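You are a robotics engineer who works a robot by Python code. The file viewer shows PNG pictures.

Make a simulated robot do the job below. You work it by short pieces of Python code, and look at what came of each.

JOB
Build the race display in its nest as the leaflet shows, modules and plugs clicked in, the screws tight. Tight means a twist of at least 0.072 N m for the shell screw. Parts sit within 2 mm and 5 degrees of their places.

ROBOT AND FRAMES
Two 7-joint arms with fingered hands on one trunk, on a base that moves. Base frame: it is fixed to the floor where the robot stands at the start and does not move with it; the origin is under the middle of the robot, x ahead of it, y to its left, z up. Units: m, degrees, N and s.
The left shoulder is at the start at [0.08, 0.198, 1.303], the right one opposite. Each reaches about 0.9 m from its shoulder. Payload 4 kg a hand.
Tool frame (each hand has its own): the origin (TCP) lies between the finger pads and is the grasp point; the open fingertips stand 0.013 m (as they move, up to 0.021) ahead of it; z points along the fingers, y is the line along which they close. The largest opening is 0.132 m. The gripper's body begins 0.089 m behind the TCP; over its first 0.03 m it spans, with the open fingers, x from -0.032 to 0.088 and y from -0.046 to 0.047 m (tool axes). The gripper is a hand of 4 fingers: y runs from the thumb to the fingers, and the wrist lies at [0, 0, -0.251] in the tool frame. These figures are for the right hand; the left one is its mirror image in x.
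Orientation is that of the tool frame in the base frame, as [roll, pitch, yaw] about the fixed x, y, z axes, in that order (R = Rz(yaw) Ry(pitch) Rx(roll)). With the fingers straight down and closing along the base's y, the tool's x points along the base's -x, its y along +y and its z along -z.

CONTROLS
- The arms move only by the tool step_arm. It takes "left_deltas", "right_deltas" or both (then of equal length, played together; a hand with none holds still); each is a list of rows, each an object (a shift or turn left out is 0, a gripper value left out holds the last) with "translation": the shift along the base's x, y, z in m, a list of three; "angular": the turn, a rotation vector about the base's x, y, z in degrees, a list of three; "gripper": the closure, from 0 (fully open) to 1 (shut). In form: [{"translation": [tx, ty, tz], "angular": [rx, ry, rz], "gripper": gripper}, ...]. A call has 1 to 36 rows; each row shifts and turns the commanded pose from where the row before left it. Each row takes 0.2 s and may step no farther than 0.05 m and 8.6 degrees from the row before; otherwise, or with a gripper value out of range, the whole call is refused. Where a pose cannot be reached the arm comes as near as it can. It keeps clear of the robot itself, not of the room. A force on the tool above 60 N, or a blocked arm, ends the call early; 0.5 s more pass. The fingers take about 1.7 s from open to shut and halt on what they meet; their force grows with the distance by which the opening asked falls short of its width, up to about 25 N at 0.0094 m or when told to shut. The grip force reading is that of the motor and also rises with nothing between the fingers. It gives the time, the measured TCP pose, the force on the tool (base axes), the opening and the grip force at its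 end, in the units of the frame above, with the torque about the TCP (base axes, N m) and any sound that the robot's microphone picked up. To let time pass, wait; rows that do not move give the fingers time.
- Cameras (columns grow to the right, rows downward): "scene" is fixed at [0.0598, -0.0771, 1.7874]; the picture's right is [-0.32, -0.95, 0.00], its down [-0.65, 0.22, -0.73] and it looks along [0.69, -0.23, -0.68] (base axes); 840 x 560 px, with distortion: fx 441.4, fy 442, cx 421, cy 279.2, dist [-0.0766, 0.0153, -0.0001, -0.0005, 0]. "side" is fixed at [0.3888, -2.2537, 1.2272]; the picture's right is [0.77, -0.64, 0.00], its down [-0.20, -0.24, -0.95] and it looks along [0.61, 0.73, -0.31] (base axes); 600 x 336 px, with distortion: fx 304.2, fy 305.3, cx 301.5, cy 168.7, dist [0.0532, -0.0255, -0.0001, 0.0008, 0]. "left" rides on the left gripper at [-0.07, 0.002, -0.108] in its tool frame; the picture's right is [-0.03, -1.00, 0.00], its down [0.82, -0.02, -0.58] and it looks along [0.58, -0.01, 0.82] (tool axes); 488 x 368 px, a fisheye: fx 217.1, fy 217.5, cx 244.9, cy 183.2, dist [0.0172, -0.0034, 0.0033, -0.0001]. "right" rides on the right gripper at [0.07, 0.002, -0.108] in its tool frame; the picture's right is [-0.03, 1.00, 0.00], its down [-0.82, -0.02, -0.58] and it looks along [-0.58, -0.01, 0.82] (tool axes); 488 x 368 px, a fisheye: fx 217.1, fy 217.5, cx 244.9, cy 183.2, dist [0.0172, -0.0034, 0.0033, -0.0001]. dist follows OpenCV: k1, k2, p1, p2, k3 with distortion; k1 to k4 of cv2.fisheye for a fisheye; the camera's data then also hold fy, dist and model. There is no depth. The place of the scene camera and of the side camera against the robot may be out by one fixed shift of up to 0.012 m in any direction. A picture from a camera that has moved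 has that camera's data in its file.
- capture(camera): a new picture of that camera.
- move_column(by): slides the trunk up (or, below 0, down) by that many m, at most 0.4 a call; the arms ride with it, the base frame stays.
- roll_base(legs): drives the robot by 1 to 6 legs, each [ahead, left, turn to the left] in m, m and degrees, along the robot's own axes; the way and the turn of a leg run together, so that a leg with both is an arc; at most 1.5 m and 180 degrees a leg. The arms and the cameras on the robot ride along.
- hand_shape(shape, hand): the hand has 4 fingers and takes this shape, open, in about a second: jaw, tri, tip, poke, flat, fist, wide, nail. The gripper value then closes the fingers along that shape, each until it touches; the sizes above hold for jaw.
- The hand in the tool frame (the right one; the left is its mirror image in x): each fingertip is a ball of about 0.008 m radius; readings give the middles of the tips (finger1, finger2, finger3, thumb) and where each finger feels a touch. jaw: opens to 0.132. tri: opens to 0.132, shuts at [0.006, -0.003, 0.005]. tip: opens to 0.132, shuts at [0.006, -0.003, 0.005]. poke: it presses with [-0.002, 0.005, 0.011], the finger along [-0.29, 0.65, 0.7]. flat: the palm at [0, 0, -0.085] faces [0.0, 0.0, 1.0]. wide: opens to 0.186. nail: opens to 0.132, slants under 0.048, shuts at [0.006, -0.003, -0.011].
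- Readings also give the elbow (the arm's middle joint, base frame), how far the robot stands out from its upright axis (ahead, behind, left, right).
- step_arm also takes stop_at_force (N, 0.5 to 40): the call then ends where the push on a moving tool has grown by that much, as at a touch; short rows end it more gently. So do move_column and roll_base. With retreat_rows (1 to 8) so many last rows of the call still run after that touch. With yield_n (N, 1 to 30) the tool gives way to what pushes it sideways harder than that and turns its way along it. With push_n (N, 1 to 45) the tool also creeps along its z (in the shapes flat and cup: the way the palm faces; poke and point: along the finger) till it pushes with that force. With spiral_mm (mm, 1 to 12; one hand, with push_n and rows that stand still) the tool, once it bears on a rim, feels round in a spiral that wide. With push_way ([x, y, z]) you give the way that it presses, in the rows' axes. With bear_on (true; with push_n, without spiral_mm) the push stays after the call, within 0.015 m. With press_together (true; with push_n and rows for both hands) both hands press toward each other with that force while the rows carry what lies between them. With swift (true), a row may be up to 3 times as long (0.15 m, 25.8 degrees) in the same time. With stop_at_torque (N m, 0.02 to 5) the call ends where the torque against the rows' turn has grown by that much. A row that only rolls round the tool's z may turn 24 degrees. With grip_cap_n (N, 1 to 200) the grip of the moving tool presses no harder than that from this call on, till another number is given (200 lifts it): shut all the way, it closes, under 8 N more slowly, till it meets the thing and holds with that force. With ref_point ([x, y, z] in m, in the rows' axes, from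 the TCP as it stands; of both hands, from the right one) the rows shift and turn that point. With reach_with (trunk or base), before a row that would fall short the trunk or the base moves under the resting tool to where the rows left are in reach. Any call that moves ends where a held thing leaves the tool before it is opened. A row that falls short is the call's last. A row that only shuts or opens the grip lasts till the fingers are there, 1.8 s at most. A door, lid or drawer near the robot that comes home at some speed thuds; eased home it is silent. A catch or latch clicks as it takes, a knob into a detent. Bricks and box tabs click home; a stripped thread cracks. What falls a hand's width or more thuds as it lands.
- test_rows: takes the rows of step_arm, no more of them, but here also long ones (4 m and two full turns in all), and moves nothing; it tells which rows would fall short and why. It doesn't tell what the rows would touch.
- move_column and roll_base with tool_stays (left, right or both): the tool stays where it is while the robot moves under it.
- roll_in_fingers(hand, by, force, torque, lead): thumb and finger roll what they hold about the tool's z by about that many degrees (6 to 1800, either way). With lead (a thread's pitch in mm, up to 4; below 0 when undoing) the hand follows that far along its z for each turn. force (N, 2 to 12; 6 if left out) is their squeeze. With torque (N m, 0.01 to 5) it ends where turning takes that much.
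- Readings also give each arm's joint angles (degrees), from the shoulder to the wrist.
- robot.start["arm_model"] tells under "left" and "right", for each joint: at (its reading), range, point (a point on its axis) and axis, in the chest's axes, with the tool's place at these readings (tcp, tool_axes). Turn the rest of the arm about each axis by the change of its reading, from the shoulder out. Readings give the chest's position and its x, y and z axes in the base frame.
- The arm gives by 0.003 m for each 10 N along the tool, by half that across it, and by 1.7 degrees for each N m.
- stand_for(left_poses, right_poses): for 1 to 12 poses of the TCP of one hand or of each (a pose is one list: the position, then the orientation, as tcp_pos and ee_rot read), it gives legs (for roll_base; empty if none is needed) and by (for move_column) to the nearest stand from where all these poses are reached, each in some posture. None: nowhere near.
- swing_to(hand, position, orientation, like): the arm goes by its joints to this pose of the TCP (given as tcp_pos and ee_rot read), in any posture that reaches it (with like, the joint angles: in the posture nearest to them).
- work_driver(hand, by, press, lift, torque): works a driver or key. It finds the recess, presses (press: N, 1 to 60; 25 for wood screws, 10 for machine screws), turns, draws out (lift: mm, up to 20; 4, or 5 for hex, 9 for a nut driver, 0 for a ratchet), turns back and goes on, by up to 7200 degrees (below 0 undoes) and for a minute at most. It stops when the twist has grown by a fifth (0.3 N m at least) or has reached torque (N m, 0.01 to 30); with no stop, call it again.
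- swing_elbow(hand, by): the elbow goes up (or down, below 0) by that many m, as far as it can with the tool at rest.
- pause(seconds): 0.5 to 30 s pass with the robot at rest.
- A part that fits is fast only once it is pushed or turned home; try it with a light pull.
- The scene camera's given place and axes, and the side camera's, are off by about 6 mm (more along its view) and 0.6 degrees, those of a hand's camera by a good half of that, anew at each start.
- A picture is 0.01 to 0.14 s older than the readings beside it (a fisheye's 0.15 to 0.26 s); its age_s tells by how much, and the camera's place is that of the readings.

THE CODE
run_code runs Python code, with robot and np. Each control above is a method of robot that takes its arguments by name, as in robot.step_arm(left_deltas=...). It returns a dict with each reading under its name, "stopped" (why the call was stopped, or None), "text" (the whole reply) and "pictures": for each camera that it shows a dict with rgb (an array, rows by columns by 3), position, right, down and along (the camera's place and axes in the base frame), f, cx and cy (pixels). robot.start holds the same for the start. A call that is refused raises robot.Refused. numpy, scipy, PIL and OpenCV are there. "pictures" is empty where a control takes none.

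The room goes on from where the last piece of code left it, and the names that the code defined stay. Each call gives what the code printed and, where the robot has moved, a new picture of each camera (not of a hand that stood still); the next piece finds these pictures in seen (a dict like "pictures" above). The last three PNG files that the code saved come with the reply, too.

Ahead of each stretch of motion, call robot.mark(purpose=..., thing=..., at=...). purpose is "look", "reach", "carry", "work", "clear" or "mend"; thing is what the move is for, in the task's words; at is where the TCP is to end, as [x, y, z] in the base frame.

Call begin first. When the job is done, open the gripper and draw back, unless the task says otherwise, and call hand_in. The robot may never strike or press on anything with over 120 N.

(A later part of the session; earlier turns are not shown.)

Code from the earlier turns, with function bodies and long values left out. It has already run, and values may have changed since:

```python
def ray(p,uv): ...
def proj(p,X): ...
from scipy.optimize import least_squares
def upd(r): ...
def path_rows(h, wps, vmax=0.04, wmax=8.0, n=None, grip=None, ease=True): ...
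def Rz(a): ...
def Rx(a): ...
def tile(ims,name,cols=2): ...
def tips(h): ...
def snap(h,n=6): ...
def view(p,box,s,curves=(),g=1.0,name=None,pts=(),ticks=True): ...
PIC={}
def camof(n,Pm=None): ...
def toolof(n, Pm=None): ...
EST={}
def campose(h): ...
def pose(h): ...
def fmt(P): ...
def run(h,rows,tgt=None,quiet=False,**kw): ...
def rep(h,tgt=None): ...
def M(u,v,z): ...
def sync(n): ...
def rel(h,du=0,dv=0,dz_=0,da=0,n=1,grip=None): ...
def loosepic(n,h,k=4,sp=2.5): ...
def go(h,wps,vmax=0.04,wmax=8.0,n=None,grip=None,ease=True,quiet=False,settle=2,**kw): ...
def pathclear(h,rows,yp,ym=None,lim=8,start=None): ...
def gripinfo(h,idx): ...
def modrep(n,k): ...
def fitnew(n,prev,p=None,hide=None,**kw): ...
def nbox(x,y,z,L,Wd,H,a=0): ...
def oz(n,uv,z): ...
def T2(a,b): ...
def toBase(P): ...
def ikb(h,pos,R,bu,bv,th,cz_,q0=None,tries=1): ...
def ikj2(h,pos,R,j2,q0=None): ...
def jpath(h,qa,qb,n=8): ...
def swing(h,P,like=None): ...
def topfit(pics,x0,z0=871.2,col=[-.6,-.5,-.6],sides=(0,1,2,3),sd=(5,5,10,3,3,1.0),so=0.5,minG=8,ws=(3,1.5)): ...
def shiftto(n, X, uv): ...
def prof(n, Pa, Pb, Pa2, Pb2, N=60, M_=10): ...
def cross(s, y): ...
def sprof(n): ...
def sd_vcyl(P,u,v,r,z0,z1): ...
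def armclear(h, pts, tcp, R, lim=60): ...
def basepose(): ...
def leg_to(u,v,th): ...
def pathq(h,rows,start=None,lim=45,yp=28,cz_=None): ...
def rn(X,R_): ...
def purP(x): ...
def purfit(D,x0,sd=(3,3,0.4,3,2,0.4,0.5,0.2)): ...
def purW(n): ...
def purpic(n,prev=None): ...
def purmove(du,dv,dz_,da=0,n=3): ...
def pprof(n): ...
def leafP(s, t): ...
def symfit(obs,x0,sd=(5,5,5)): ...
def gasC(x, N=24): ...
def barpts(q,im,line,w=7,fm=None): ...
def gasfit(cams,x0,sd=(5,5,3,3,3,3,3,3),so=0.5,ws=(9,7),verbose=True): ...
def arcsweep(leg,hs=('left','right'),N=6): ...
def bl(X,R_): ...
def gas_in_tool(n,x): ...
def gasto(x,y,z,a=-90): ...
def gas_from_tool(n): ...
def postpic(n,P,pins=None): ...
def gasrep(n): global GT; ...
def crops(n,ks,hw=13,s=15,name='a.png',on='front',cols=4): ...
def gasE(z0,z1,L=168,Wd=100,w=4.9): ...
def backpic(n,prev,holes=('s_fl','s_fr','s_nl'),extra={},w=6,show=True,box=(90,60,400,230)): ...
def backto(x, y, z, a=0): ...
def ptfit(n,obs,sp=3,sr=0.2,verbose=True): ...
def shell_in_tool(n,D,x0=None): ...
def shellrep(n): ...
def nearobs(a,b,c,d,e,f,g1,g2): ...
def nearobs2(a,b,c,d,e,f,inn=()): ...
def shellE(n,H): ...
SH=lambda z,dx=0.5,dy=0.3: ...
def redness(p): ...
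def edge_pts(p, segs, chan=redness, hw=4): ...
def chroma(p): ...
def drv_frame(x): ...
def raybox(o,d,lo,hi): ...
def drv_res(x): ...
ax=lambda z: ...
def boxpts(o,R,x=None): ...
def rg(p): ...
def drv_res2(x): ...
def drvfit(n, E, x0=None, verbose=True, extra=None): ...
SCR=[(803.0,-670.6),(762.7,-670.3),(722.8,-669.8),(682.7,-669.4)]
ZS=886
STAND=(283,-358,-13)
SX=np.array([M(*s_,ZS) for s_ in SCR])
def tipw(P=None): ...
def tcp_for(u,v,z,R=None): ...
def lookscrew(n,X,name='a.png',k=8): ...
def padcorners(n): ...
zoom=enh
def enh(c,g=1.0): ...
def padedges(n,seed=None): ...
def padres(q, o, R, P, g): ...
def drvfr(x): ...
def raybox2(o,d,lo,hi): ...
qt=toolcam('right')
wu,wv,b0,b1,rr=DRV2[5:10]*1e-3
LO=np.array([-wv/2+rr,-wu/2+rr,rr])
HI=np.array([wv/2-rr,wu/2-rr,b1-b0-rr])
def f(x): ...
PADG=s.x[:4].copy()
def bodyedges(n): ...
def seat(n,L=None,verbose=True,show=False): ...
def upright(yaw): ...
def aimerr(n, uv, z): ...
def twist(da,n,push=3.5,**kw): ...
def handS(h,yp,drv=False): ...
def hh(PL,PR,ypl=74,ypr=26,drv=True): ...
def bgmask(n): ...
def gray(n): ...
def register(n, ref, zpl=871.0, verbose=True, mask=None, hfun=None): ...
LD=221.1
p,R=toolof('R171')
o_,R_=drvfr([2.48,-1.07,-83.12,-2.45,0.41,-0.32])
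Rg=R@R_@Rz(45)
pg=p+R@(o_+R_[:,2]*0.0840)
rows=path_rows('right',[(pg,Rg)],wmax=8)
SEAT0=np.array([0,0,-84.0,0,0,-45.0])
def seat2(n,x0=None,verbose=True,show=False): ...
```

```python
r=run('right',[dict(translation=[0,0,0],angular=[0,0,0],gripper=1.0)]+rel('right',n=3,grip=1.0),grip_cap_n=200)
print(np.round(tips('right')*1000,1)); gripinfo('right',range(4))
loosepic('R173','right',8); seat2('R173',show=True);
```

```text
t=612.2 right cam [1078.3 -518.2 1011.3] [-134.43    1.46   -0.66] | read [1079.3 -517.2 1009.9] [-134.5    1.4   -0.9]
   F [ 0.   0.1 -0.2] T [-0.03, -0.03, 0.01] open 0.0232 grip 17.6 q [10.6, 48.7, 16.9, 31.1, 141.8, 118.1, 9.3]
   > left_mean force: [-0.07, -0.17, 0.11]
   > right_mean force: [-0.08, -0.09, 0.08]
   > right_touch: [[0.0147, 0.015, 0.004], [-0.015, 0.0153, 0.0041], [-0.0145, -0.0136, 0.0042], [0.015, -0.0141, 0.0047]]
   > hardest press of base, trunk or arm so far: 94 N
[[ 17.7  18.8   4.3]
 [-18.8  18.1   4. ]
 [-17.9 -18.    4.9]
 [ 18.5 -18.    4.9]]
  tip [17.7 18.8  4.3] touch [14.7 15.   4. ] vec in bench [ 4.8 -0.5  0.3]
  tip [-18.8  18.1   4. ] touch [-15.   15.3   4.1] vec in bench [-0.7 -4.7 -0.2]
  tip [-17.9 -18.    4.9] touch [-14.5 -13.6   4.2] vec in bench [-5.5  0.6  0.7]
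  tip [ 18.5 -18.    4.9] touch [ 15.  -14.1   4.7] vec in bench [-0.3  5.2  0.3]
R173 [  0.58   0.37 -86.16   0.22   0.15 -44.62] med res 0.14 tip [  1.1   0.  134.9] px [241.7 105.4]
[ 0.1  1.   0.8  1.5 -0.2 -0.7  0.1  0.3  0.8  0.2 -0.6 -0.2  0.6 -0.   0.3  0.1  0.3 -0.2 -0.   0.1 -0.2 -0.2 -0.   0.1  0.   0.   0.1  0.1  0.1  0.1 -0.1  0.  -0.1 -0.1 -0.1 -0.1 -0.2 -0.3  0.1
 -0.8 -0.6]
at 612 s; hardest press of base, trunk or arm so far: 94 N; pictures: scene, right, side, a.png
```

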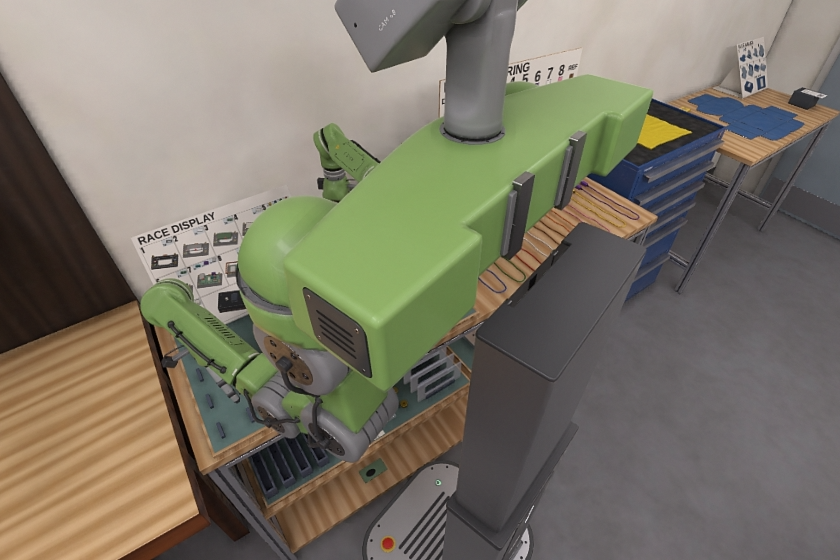

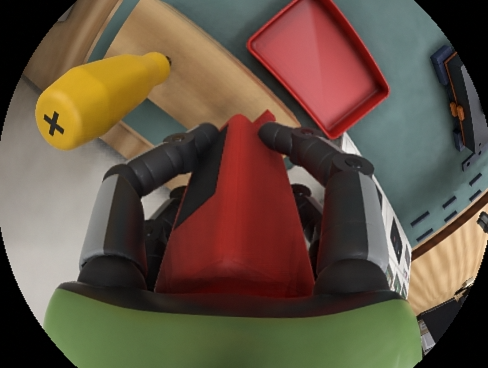

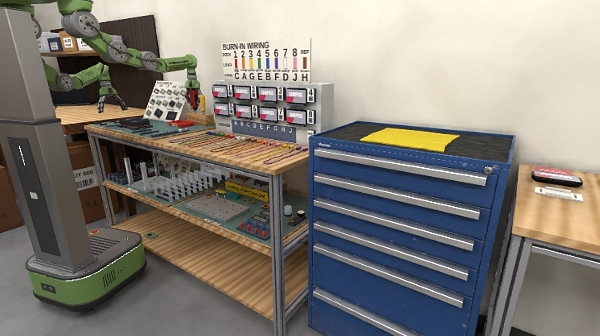

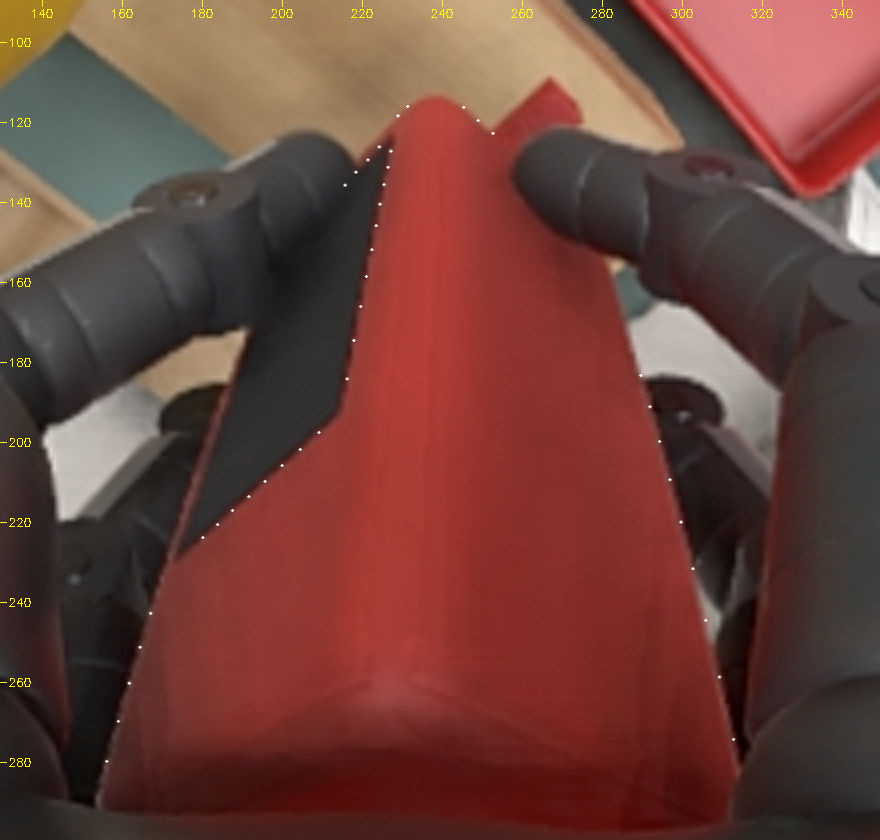

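```python
TIP,RDT,SEAT0=seat2('R173'); DRVHOME2=pose('right')
p,R=pose('right'); u0,v0,t0=basepose()
pre=np.array([u0,v0,0])+Rz(t0-STAND[2])@(np.array([SCR[0][0],SCR[0][1],0])-[STAND[0],STAND[1],0]); print(pre)
up=p-R[:,2]*0.04+M(0,0,44)
rows=path_rows('right',[(p-R[:,2]*0.04,None),(up,None)],vmax=0.016)
rows2=None
robot.mark(purpose='carry',thing='electric screwdriver to the first screw',at=M(*SCR[0],1060).tolist())
print(robot.test_rows(right_deltas=rows)['text'][:100])
r=go('right',[(p-R[:,2]*0.04,None),(up,None),(M(1050,-500,1102),upright(225)),(M(pre[0],pre[1],1065),upright(225))],vmax=0.02,settle=0)
leg=leg_to(*STAND); print(leg); arcsweep(leg,('right',))
loosepic('R174','right',12); seat2('R174'); tile([zoom(PIC['R174'],(228,90,256,122),18,20,200)],'a.png',1)
```

```text
R173 [  0.58   0.37 -86.16   0.22   0.15 -44.62] med res 0.14 tip [  1.1   0.  134.9] px [241.7 105.4]
[ 951.5748 -430.4772    0.    ]
every row is in reach
right fingertips at the last pose, as now bent (base frame): [[1.155, -0.207, 
t=616.2 right cam [ 952.6 -430.1 1067. ] [-135.09    0.21   -0.15] | read [ 953.  -428.1 1064.3] [-135.     0.2   -0.2] | aim [ 951.6 -430.5 1065. ] [-135.      0.22   -0.15]
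   F [ 0.6 -0.4 -3. ] T [0.01, 0.0, -0.01] open 0.0229 grip 25.5 q [-1.3, 11.3, 59.3, 44.4, 115.9, 153.0, -2.8]
   > right_touch: [[0.0147, 0.0144, 0.0035], [-0.0149, 0.0137, 0.0044], [-0.0154, -0.0137, 0.0038], [0.016, -0.014, 0.0048]]
   > hardest press of base, trunk or arm so far: 94 N
[-0.06248109152023294, 0.04322305947471836, -28.1]
right [([346.0, -400.0], [953.0, -430.0, 1067.0]), ([334.0, -395.0], [936.0, -475.0, 1067.0]), ([323.0, -389.0], [916.0, -518.0, 1067.0]), ([312.0, -383.0], [893.0, -560.0, 1067.0]), ([302.0, -375.0], [866.0, -599.0, 1067.0]), ([292.0, -367.0], [837.0, -636.0, 1067.0]), ([283.0, -358.0], [804.0, -671.0, 1067.0])]
R174 [  1.05   0.55 -86.11   0.36   0.34 -44.81] med res 0.18 tip [  1.9  -0.3 135. ] px [241.5 104.7]
at 616 s; hardest press of base, trunk or arm so far: 94 N; pictures: scene, right, side, a.png
```

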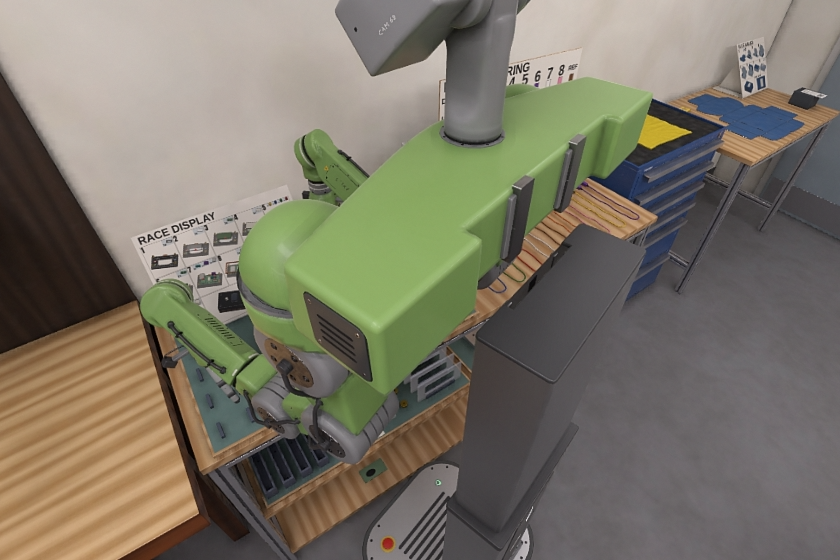

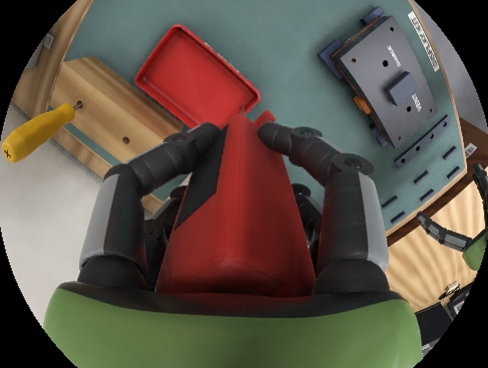

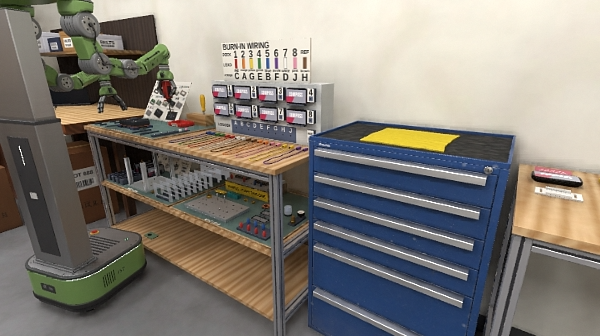

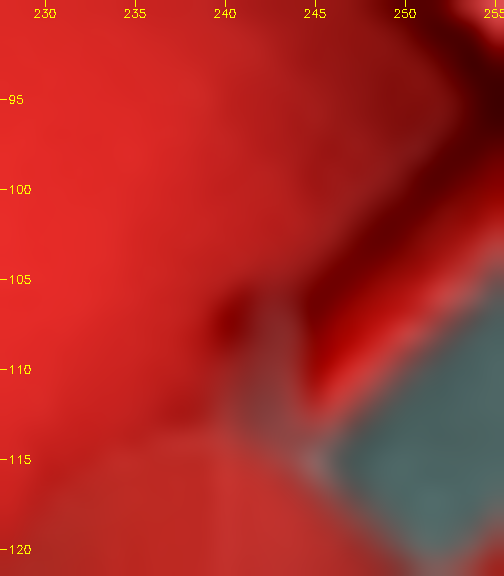

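```python
r=upd(robot.roll_base(legs=[leg],tool_stays='left')); print(r['stopped'],basepose())
for h in ('left','right'): EST[h]=campose(h); rep(h)
print([l for l in r['text'].split('\n') if 'trunk' in l or 'chest pos' in l])
TIP=np.array([0.1,0.1,135.0])*1e-3; RDT=np.eye(3)
lookscrew('R175',SX,k=12); seat2('R175')
tile([zoom(PIC['R175'],(228,86,256,118),18,50,170)],'b.png',1)
```

```text
None (np.float64(284.29737797731457), np.float64(-358.13658131392265), -12.8)
t=621.3 left cam [768.  -67.  962.1] [-89.41 -10.45  -0.07] | read [769.  -66.2 962.5] [-89.5 -10.5  -0. ]
   F [-0.3 -0.3 -0.3] T [-0.02, -0.02, 0.04] open 0.1312 grip 0.1 q [36.7, -13.4, 54.1, 69.0, 128.7, 150.0, -81.6]
   > right_touch: [[0.0149, 0.0148, 0.005], [-0.0146, 0.0143, 0.0036], [-0.0145, -0.0136, 0.0039], [0.0158, -0.0141, 0.0041]]
   > hardest press of base, trunk or arm so far: 94 N
t=621.3 right cam [ 806.8 -664.9 1065. ] [-162.77    0.18   -0.16] | read [ 806.4 -664.3 1065.1] [-162.7    0.1   -0.2]
   F [-0.3 -0.2 -2.9] T [0.01, 0.01, -0.01] open 0.0233 grip 25.4 q [-1.3, 11.1, 60.5, 42.8, 117.2, 151.6, -1.6]
   > right_touch: [[0.0149, 0.0148, 0.005], [-0.0146, 0.0143, 0.0036], [-0.0145, -0.0136, 0.0039], [0.0158, -0.0141, 0.0041]]
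   > hardest press of base, trunk or arm so far: 94 N
['trunk travel left (down, up): [-0.818, 0.022]', 'chest position: [0.3729, -0.2656, 1.4074]', 'hardest press of base, trunk or arm so far: 94 N']
R175 target px [[238.5, 93.6], [247.1, 64.9], [256.3, 35.7], [265.9, 6.8]] tip px [[241.8 106.2]]
R175 [  0.45   0.39 -86.3   -0.12   0.47 -45.05] med res 0.18 tip [  0.2  -0.7 134.8] px [241.1 106.2]
at 621 s; hardest press of base, trunk or arm so far: 94 N; pictures: scene, right, left, side, a.png, b.png
```

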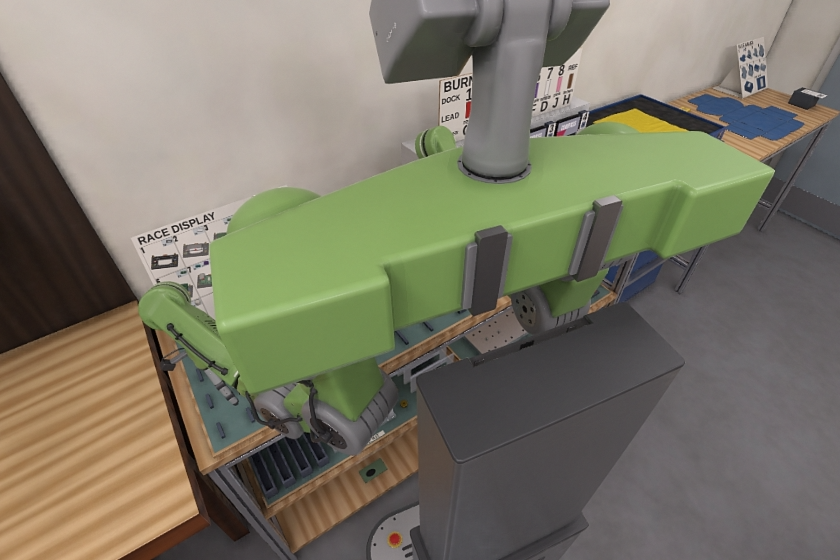

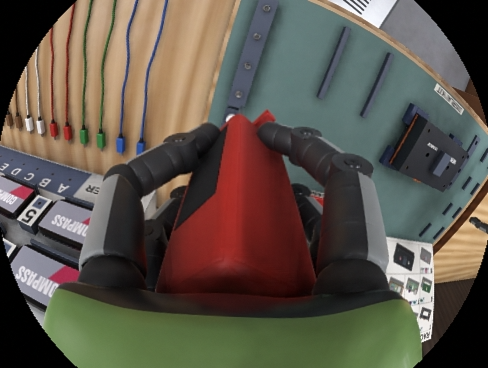

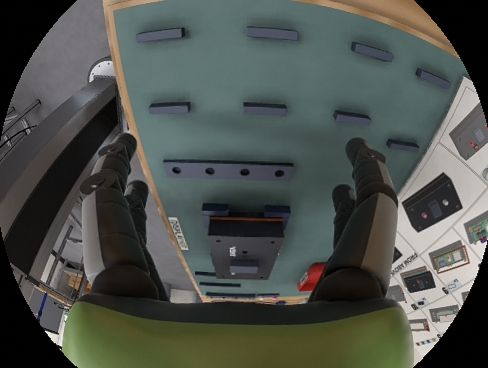

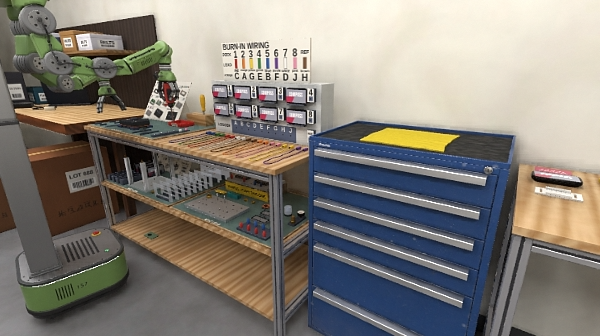

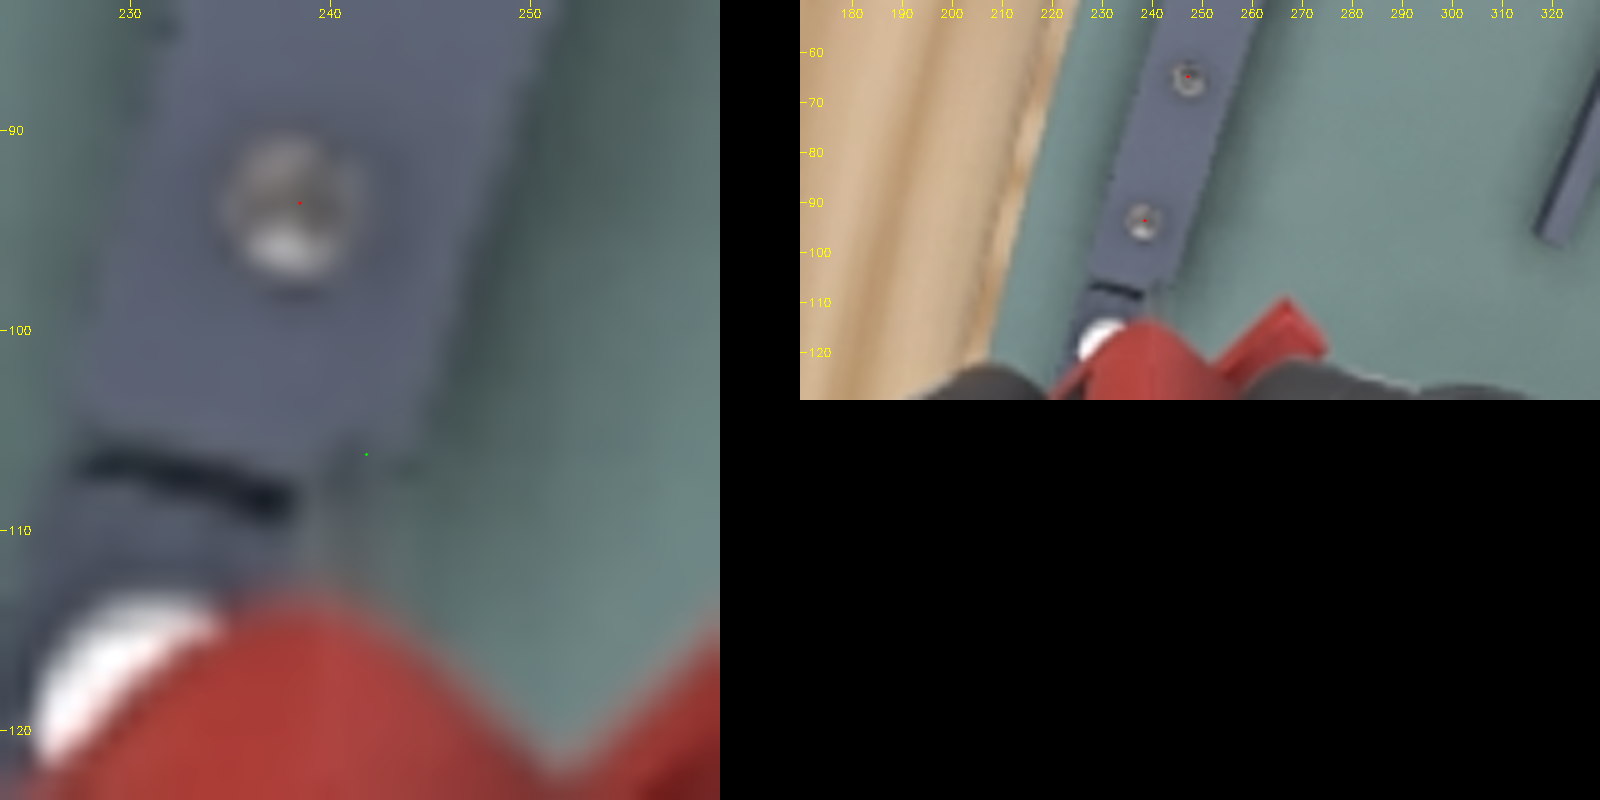

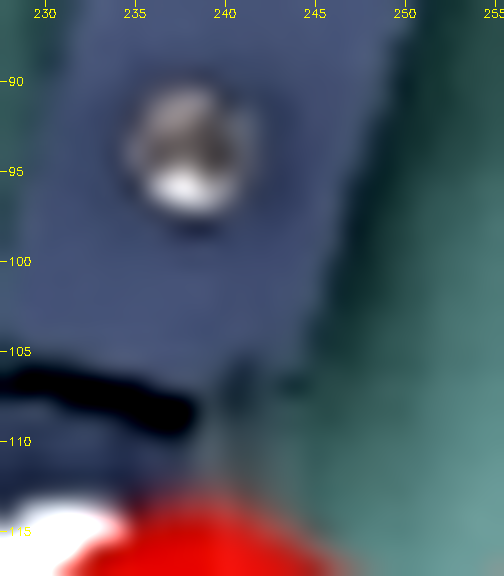

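```python
TIP=np.array([0.1,-0.3,134.9])*1e-3; RDT=Rx(0.35)
register('R175','R161'); sync('R175')
for n in ('R161','R164','R165','R175'): print(n,np.round(proj(camof(n),SX[1]),1))
RD=upright(221.5)
tg=tcp_for(*SCR[0],ZS+5)
robot.mark(purpose='reach',thing='first screw',at=tg.tolist())
r=go('right',[(tg,RD)],vmax=0.012,wmax=6)
lookscrew('R176',SX,k=12); register('R176','R161'); sync('R176'); print('tip',np.round(tipw(),1)); seat2('R176')
q=camof('R176'); view(q,(225,20,325,120),8,[SX,(pose('right')[0]+pose('right')[1]@TIP)[None]],g=0.8,name='b.png')
```

```text
R175 n 7948 [-0.04  0.   -0.05 -0.   -0.02 -0.04] rms 0.033 tcp [ 806.8 -665.  1065. ] [-162.81    0.19   -0.15]
R161 [[238.2  70.7]]
R164 [[238.1  68. ]]
R165 [[240.   87.2]]
R175 [[247.1  64.8]]
t=623.4 right cam [ 801.6 -671.2 1026.4] [-138.53   -0.07   -0.27] | read [ 802.3 -669.8 1026.1] [-138.4    0.1   -0.2] | aim [ 803.4 -670.9 1025.9] [-138.5     0.     -0.35]
   F [-0.4  0.3 -4.4] T [0.01, 0.03, 0.01] open 0.0233 grip 25.1 q [-0.6, 8.9, 57.7, 43.2, 124.8, 141.9, -18.9]
   > left_mean force: [0.11, -0.09, 0.17]
   > right_mean force: [0.45, 0.13, -3.26]
   > right_touch: [[0.0154, 0.0147, 0.004], [-0.0152, 0.0133, 0.0035], [-0.0145, -0.014, 0.0036], [0.0158, -0.0143, 0.0044]]
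   > hardest press of base, trunk or arm so far: 94 N
R176 target px [[240.9, 106.5], [263.9, 81.1], [288.1, 56.0], [312.4, 31.9]] tip px [[241.5 106.3]]
R176 n 2532 [ 0.05  0.02 -1.24  0.   -0.16  0.37] rms 0.033 tcp [ 801.6 -671.  1025.3] [-138.16    0.02   -0.14]
tip [ 801.5 -671.   890.4]
R176 [  0.61   0.47 -86.21   0.05   0.4  -45.17] med res 0.13 tip [  0.7  -0.5 134.9] px [241.3 105.7]
at 623 s; hardest press of base, trunk or arm so far: 94 N; pictures: scene, right, side, a.png, b.png
```

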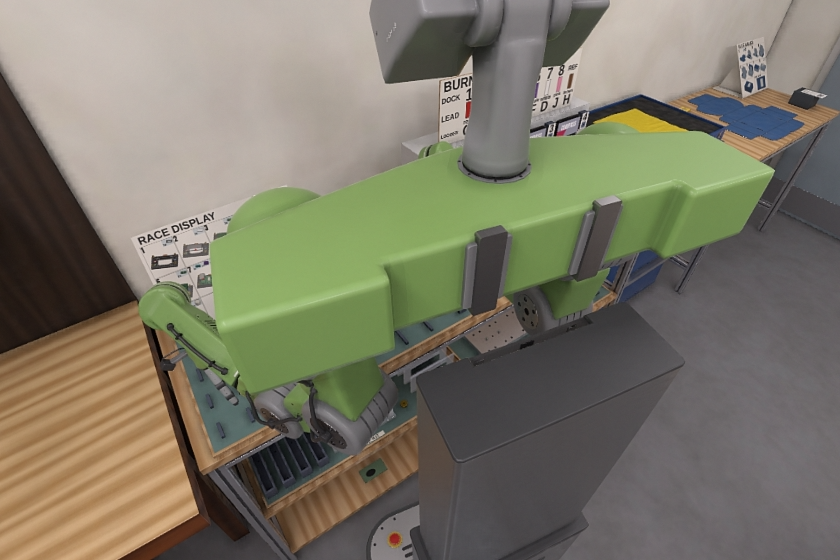

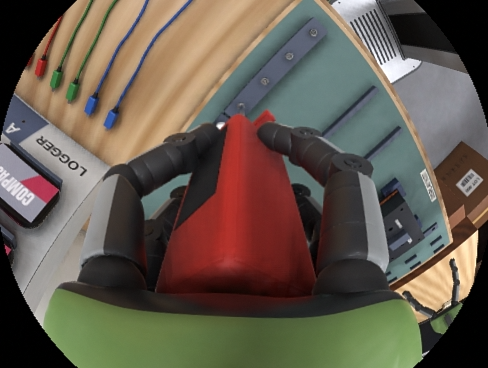

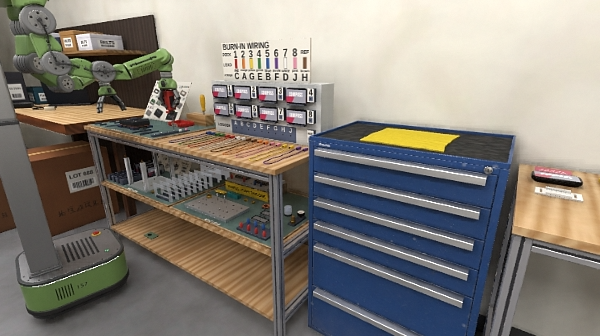

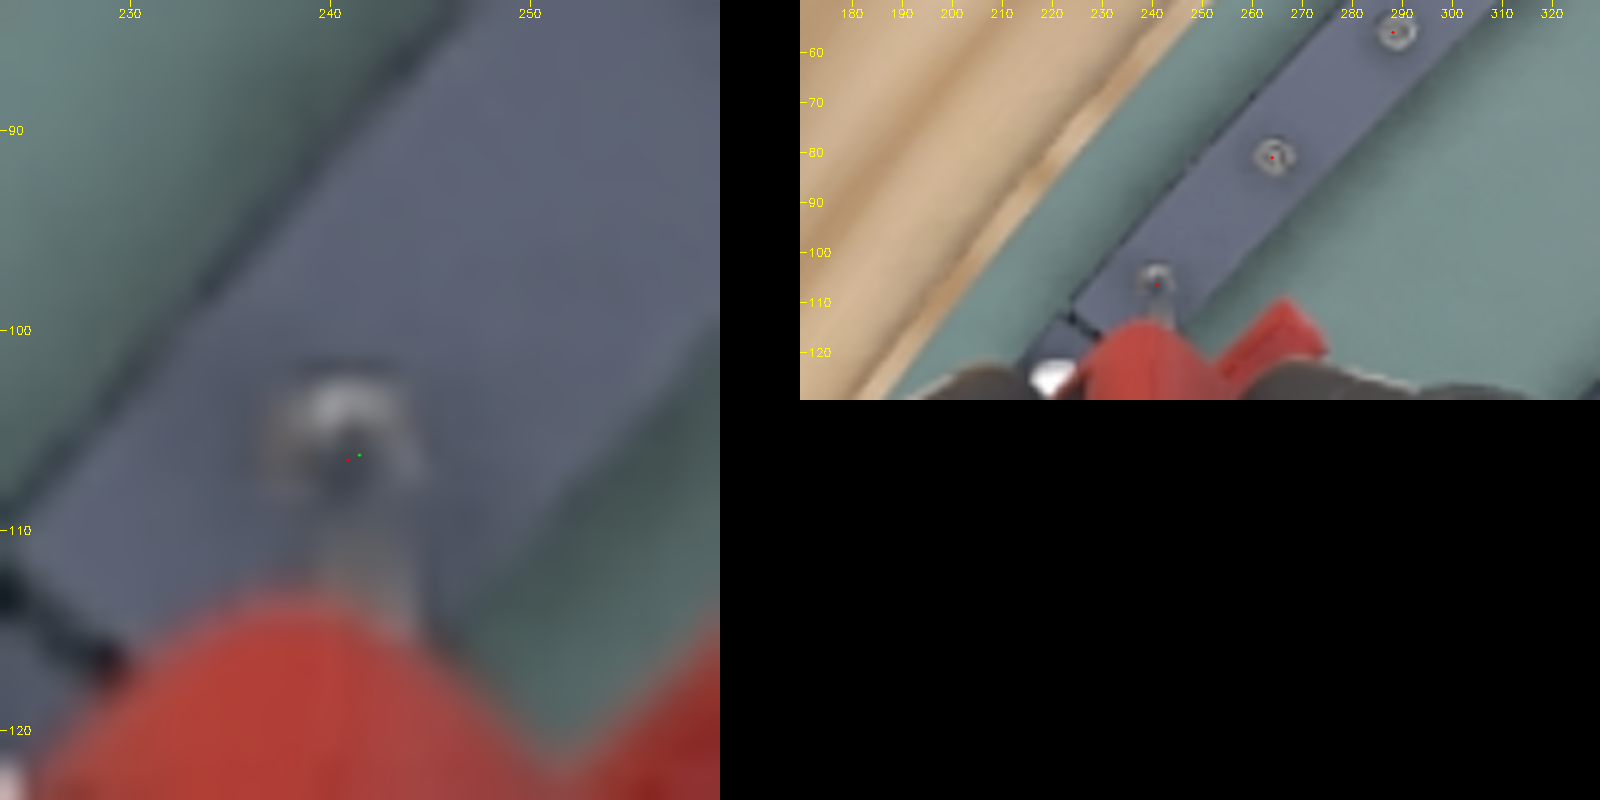

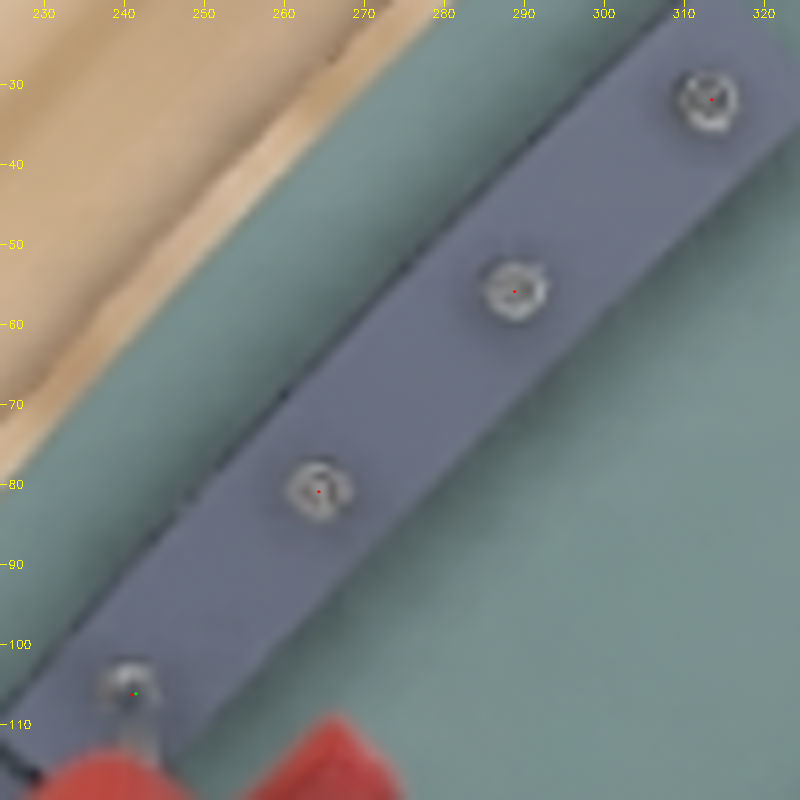

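```python
TIP=np.array([0.3,-0.3,134.9])*1e-3
def finepic(n,ref='R176',X=None,k=10,name='a.png'):
    loosepic(n,'right',k); register(n,ref); sync(n); q=camof(n); p,R=pose('right'); t=p+R@TIP
    print('tip',np.round(tipw(),2)); X=SX if X is None else X
    a=view(q,(226,88,258,120),20,[np.array(X).reshape(-1,3),t[None]],g=0.9); b=zoom(PIC[n],(226,88,258,120),20,55,160); tile([a,b],name)
d=np.array(SCR[0])-tipw()[:2]; print(d)
r=run('right',rel('right',d[0],d[1],-0.5,n=1)+rel('right',n=2))
finepic('R177')
```

```text
[1.6003 0.5302]
t=624.5 right cam [ 804.9 -670.7 1027.2] [-138.51   -0.01   -0.09] | read [ 804.8 -670.2 1026.5] [-138.4    0.2   -0.2]
   F [ 0.9  0.2 -2.7] T [-0.01, 0.01, 0.03] open 0.0233 grip 25.1 q [-0.7, 9.5, 57.2, 43.1, 125.0, 141.7, -18.6]
   > left_mean force: [-0.55, 0.18, 0.39]
   > right_mean force: [0.09, -0.19, -2.96]
   > right_touch: [[0.0149, 0.0147, 0.0043], [-0.0147, 0.0141, 0.0041], [-0.0153, -0.0133, 0.0046], [0.0156, -0.0136, 0.004]]
   > hardest press of base, trunk or arm so far: 94 N
R177 n 10186 [ 0.   -0.08 -1.62  0.1   0.14  0.28] rms 0.021 tcp [ 804.4 -670.3 1025.6] [-138.23   -0.     -0.27]
tip [ 803.97 -670.22  890.67]
at 624 s; hardest press of base, trunk or arm so far: 94 N; pictures: scene, side, a.png
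```

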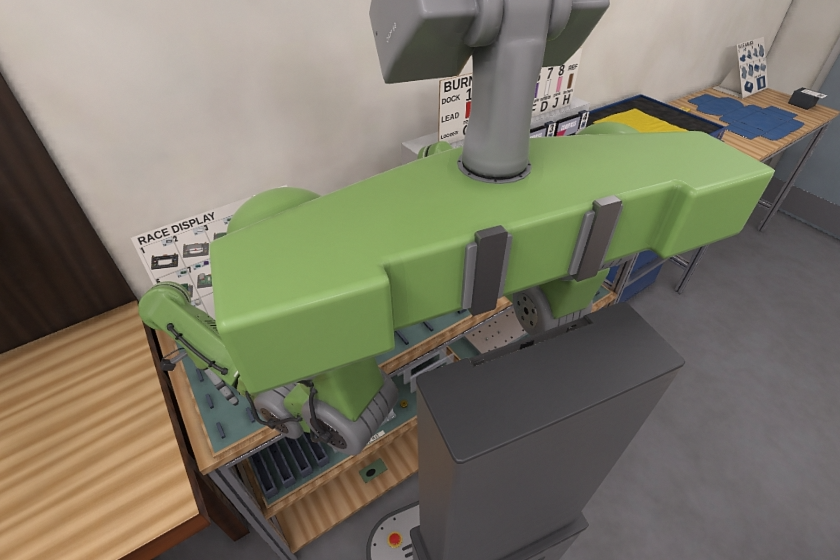

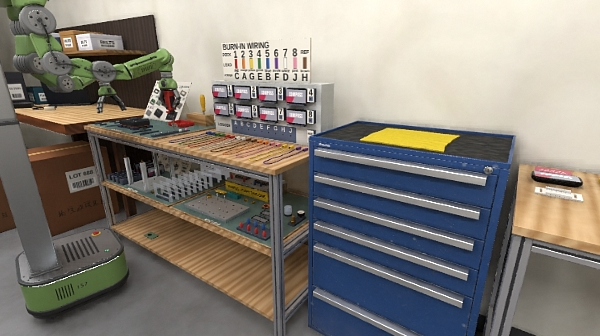

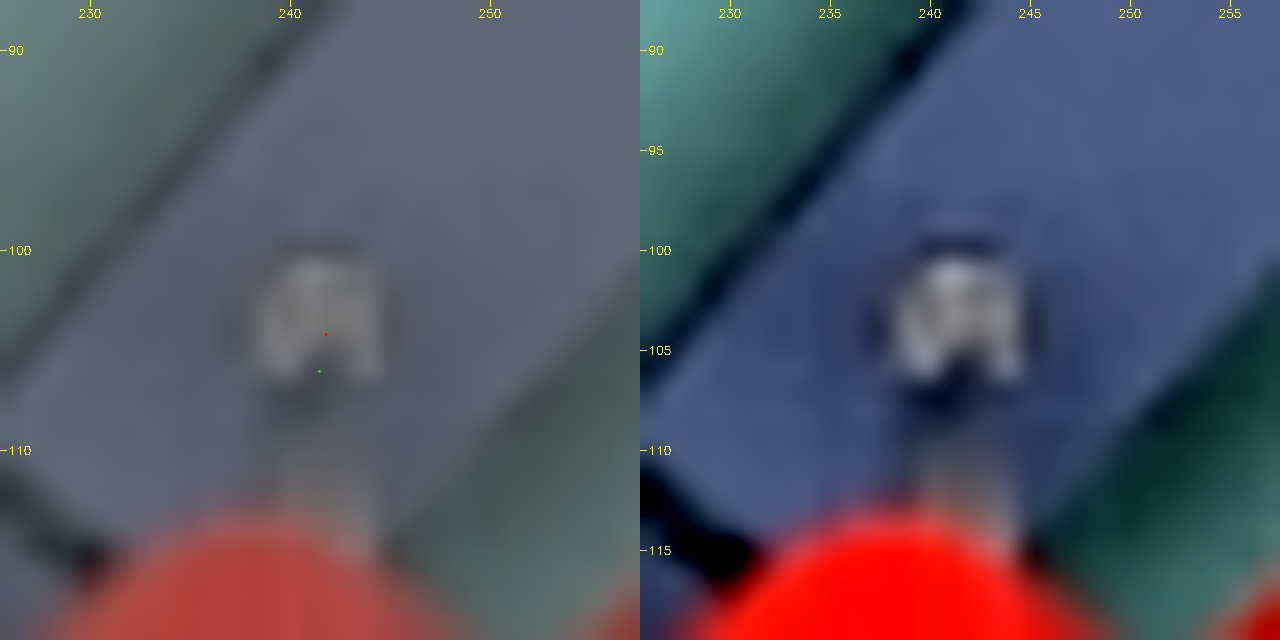

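```python
robot.mark(purpose='work',thing='first screw, taken up on the magnetic bit',at=tcp_for(*SCR[0],ZS-3).tolist())
r=run('right',rel('right',-0.7,-0.3,0,n=1)+rel('right',n=1),quiet=True)
loosepic('R178','right',6); register('R178','R176'); sync('R178'); print('tip',np.round(tipw(),2))
r=upd(robot.move_column(by=-0.011,stop_at_force=3.0)); print(r['stopped'])
for h in ('left','right'): EST[h]=campose(h)
rep('right'); finepic('R179')
```

```text
R178 n 10084 [ 0.28 -0.14 -0.5  -0.32 -0.03  0.3 ] rms 0.019 tcp [ 803.5 -670.6 1025.1] [-138.22   -0.18   -0.1 ]
tip [ 803.05 -671.18  890.19]
the force on the tool changed by as much as was asked; the commanded pose is now the measured one
t=626.7 right cam [ 804.7 -671.1 1019.2] [-138.55   -0.08   -0.32] | read [ 805.  -670.1 1019.1] [-138.4    0.1   -0.2]
   F [-0.3 -0.4 -3. ] T [0.03, 0.03, 0.0] open 0.0231 grip 25.2 q [-0.7, 9.7, 56.9, 43.2, 124.8, 141.9, -18.8]
   > right_touch: [[0.0153, 0.015, 0.0047], [-0.0149, 0.0157, 0.0042], [-0.0144, -0.0141, 0.0044], [0.0161, -0.0143, 0.0042]]
   > hardest press of base, trunk or arm so far: 94 N
   > stopped: the force on the tool changed by as much as was asked; the commanded pose is now the measured one
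R179 n 9759 [-0.01 -0.01 -0.79 -0.04  0.02  0.3 ] rms 0.024 tcp [ 804.4 -670.8 1018.4] [-138.25   -0.12   -0.32]
tip [ 803.62 -670.89  883.46]
at 627 s; hardest press of base, trunk or arm so far: 94 N; pictures: scene, right, left, side, a.png
```

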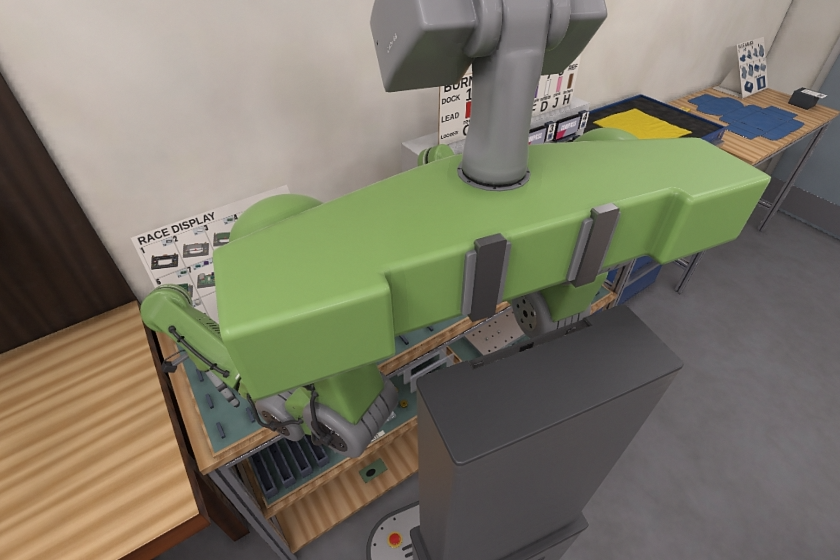

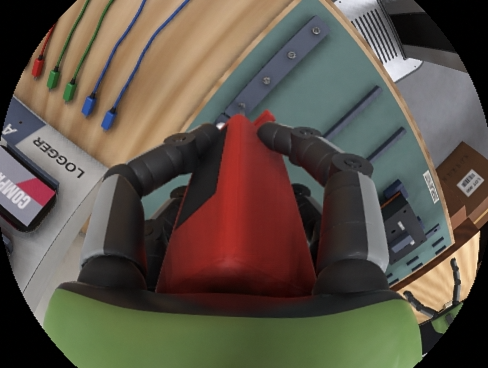

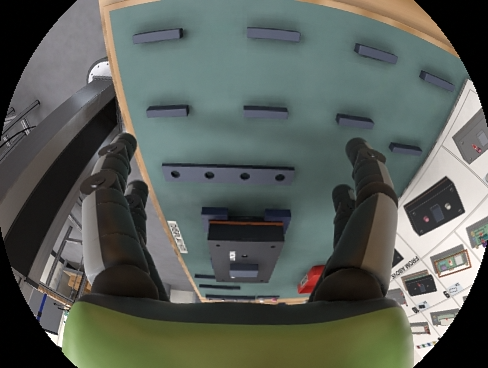

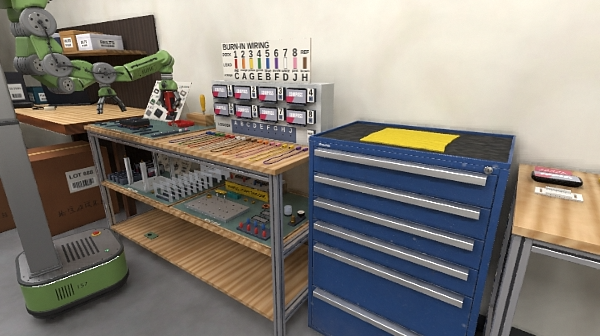

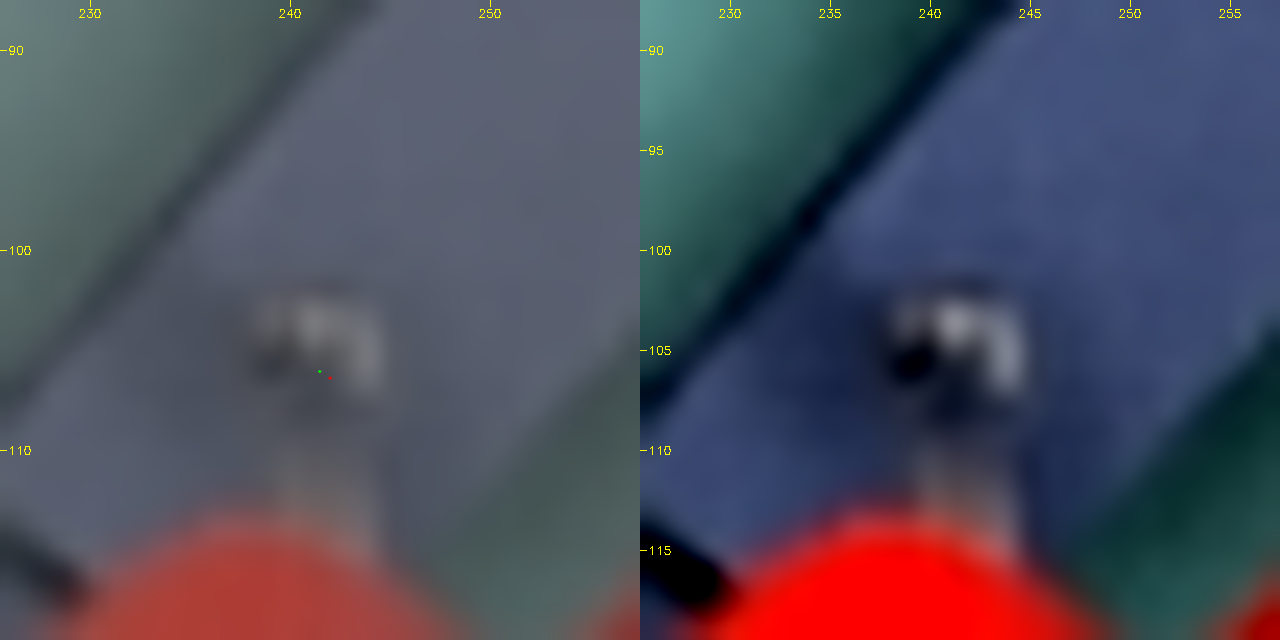

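```python
def col(by,**kw):
    r=upd(robot.move_column(by=by,**kw))
    for h in ('left','right'): EST[h]=campose(h)
    rep('right'); return r
col(-0.002); loosepic('R180','right',4); register('R180','R176'); sync('R180'); print('tip',np.round(tipw(),2))
col(0.018); finepic('R181')
tile([zoom(PIC['R180'],(226,88,258,120),16,55,160),zoom(snap('left',12),(232,280,262,305),16)],'b.png',2)
```

```text
t=627.6 right cam [ 804.5 -670.8 1018.9] [-138.55   -0.04   -0.24] | read [ 804.9 -669.9 1018.9] [-138.4    0.2   -0.2]
   F [0.2 0.2 1.1] T [-0.01, -0.02, 0.02] open 0.0231 grip 25.4 q [-0.7, 9.8, 56.7, 43.4, 125.0, 141.7, -18.6]
   > right_touch: [[0.0148, 0.0151, 0.0054], [-0.0153, 0.0149, 0.004], [-0.0149, -0.0141, 0.0038], [0.0161, -0.0136, 0.0039]]
   > hardest press of base, trunk or arm so far: 94 N
R180 n 9752 [ 0.01 -0.01 -1.13 -0.05 -0.02  0.32] rms 0.023 tcp [ 804.3 -670.6 1017.8] [-138.23   -0.07   -0.2 ]
tip [ 803.79 -670.83  882.87]
t=628.6 right cam [ 804.  -670.5 1035.2] [-138.48    0.02   -0.2 ] | read [ 803.9 -668.8 1034.8] [-138.4    0.1   -0.2]
   F [ 0.1  0.8 -3.3] T [0.01, 0.01, -0.02] open 0.023 grip 24.7 q [-0.7, 9.5, 56.9, 43.3, 125.1, 141.5, -18.4]
   > right_touch: [[0.0156, 0.0156, 0.0044], [-0.0141, 0.0154, 0.0043], [-0.0145, -0.0146, 0.005], [0.0161, -0.013, 0.0039]]
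   > hardest press of base, trunk or arm so far: 94 N
R181 n 10456 [ 0.   -0.08 -0.95 -0.03  0.12  0.24] rms 0.025 tcp [ 803.6 -670.3 1034.2] [-138.25   -0.07   -0.29]
tip [ 802.99 -670.35  899.26]
at 629 s; hardest press of base, trunk or arm so far: 94 N; pictures: scene, right, left, side, a.png, b.png
```

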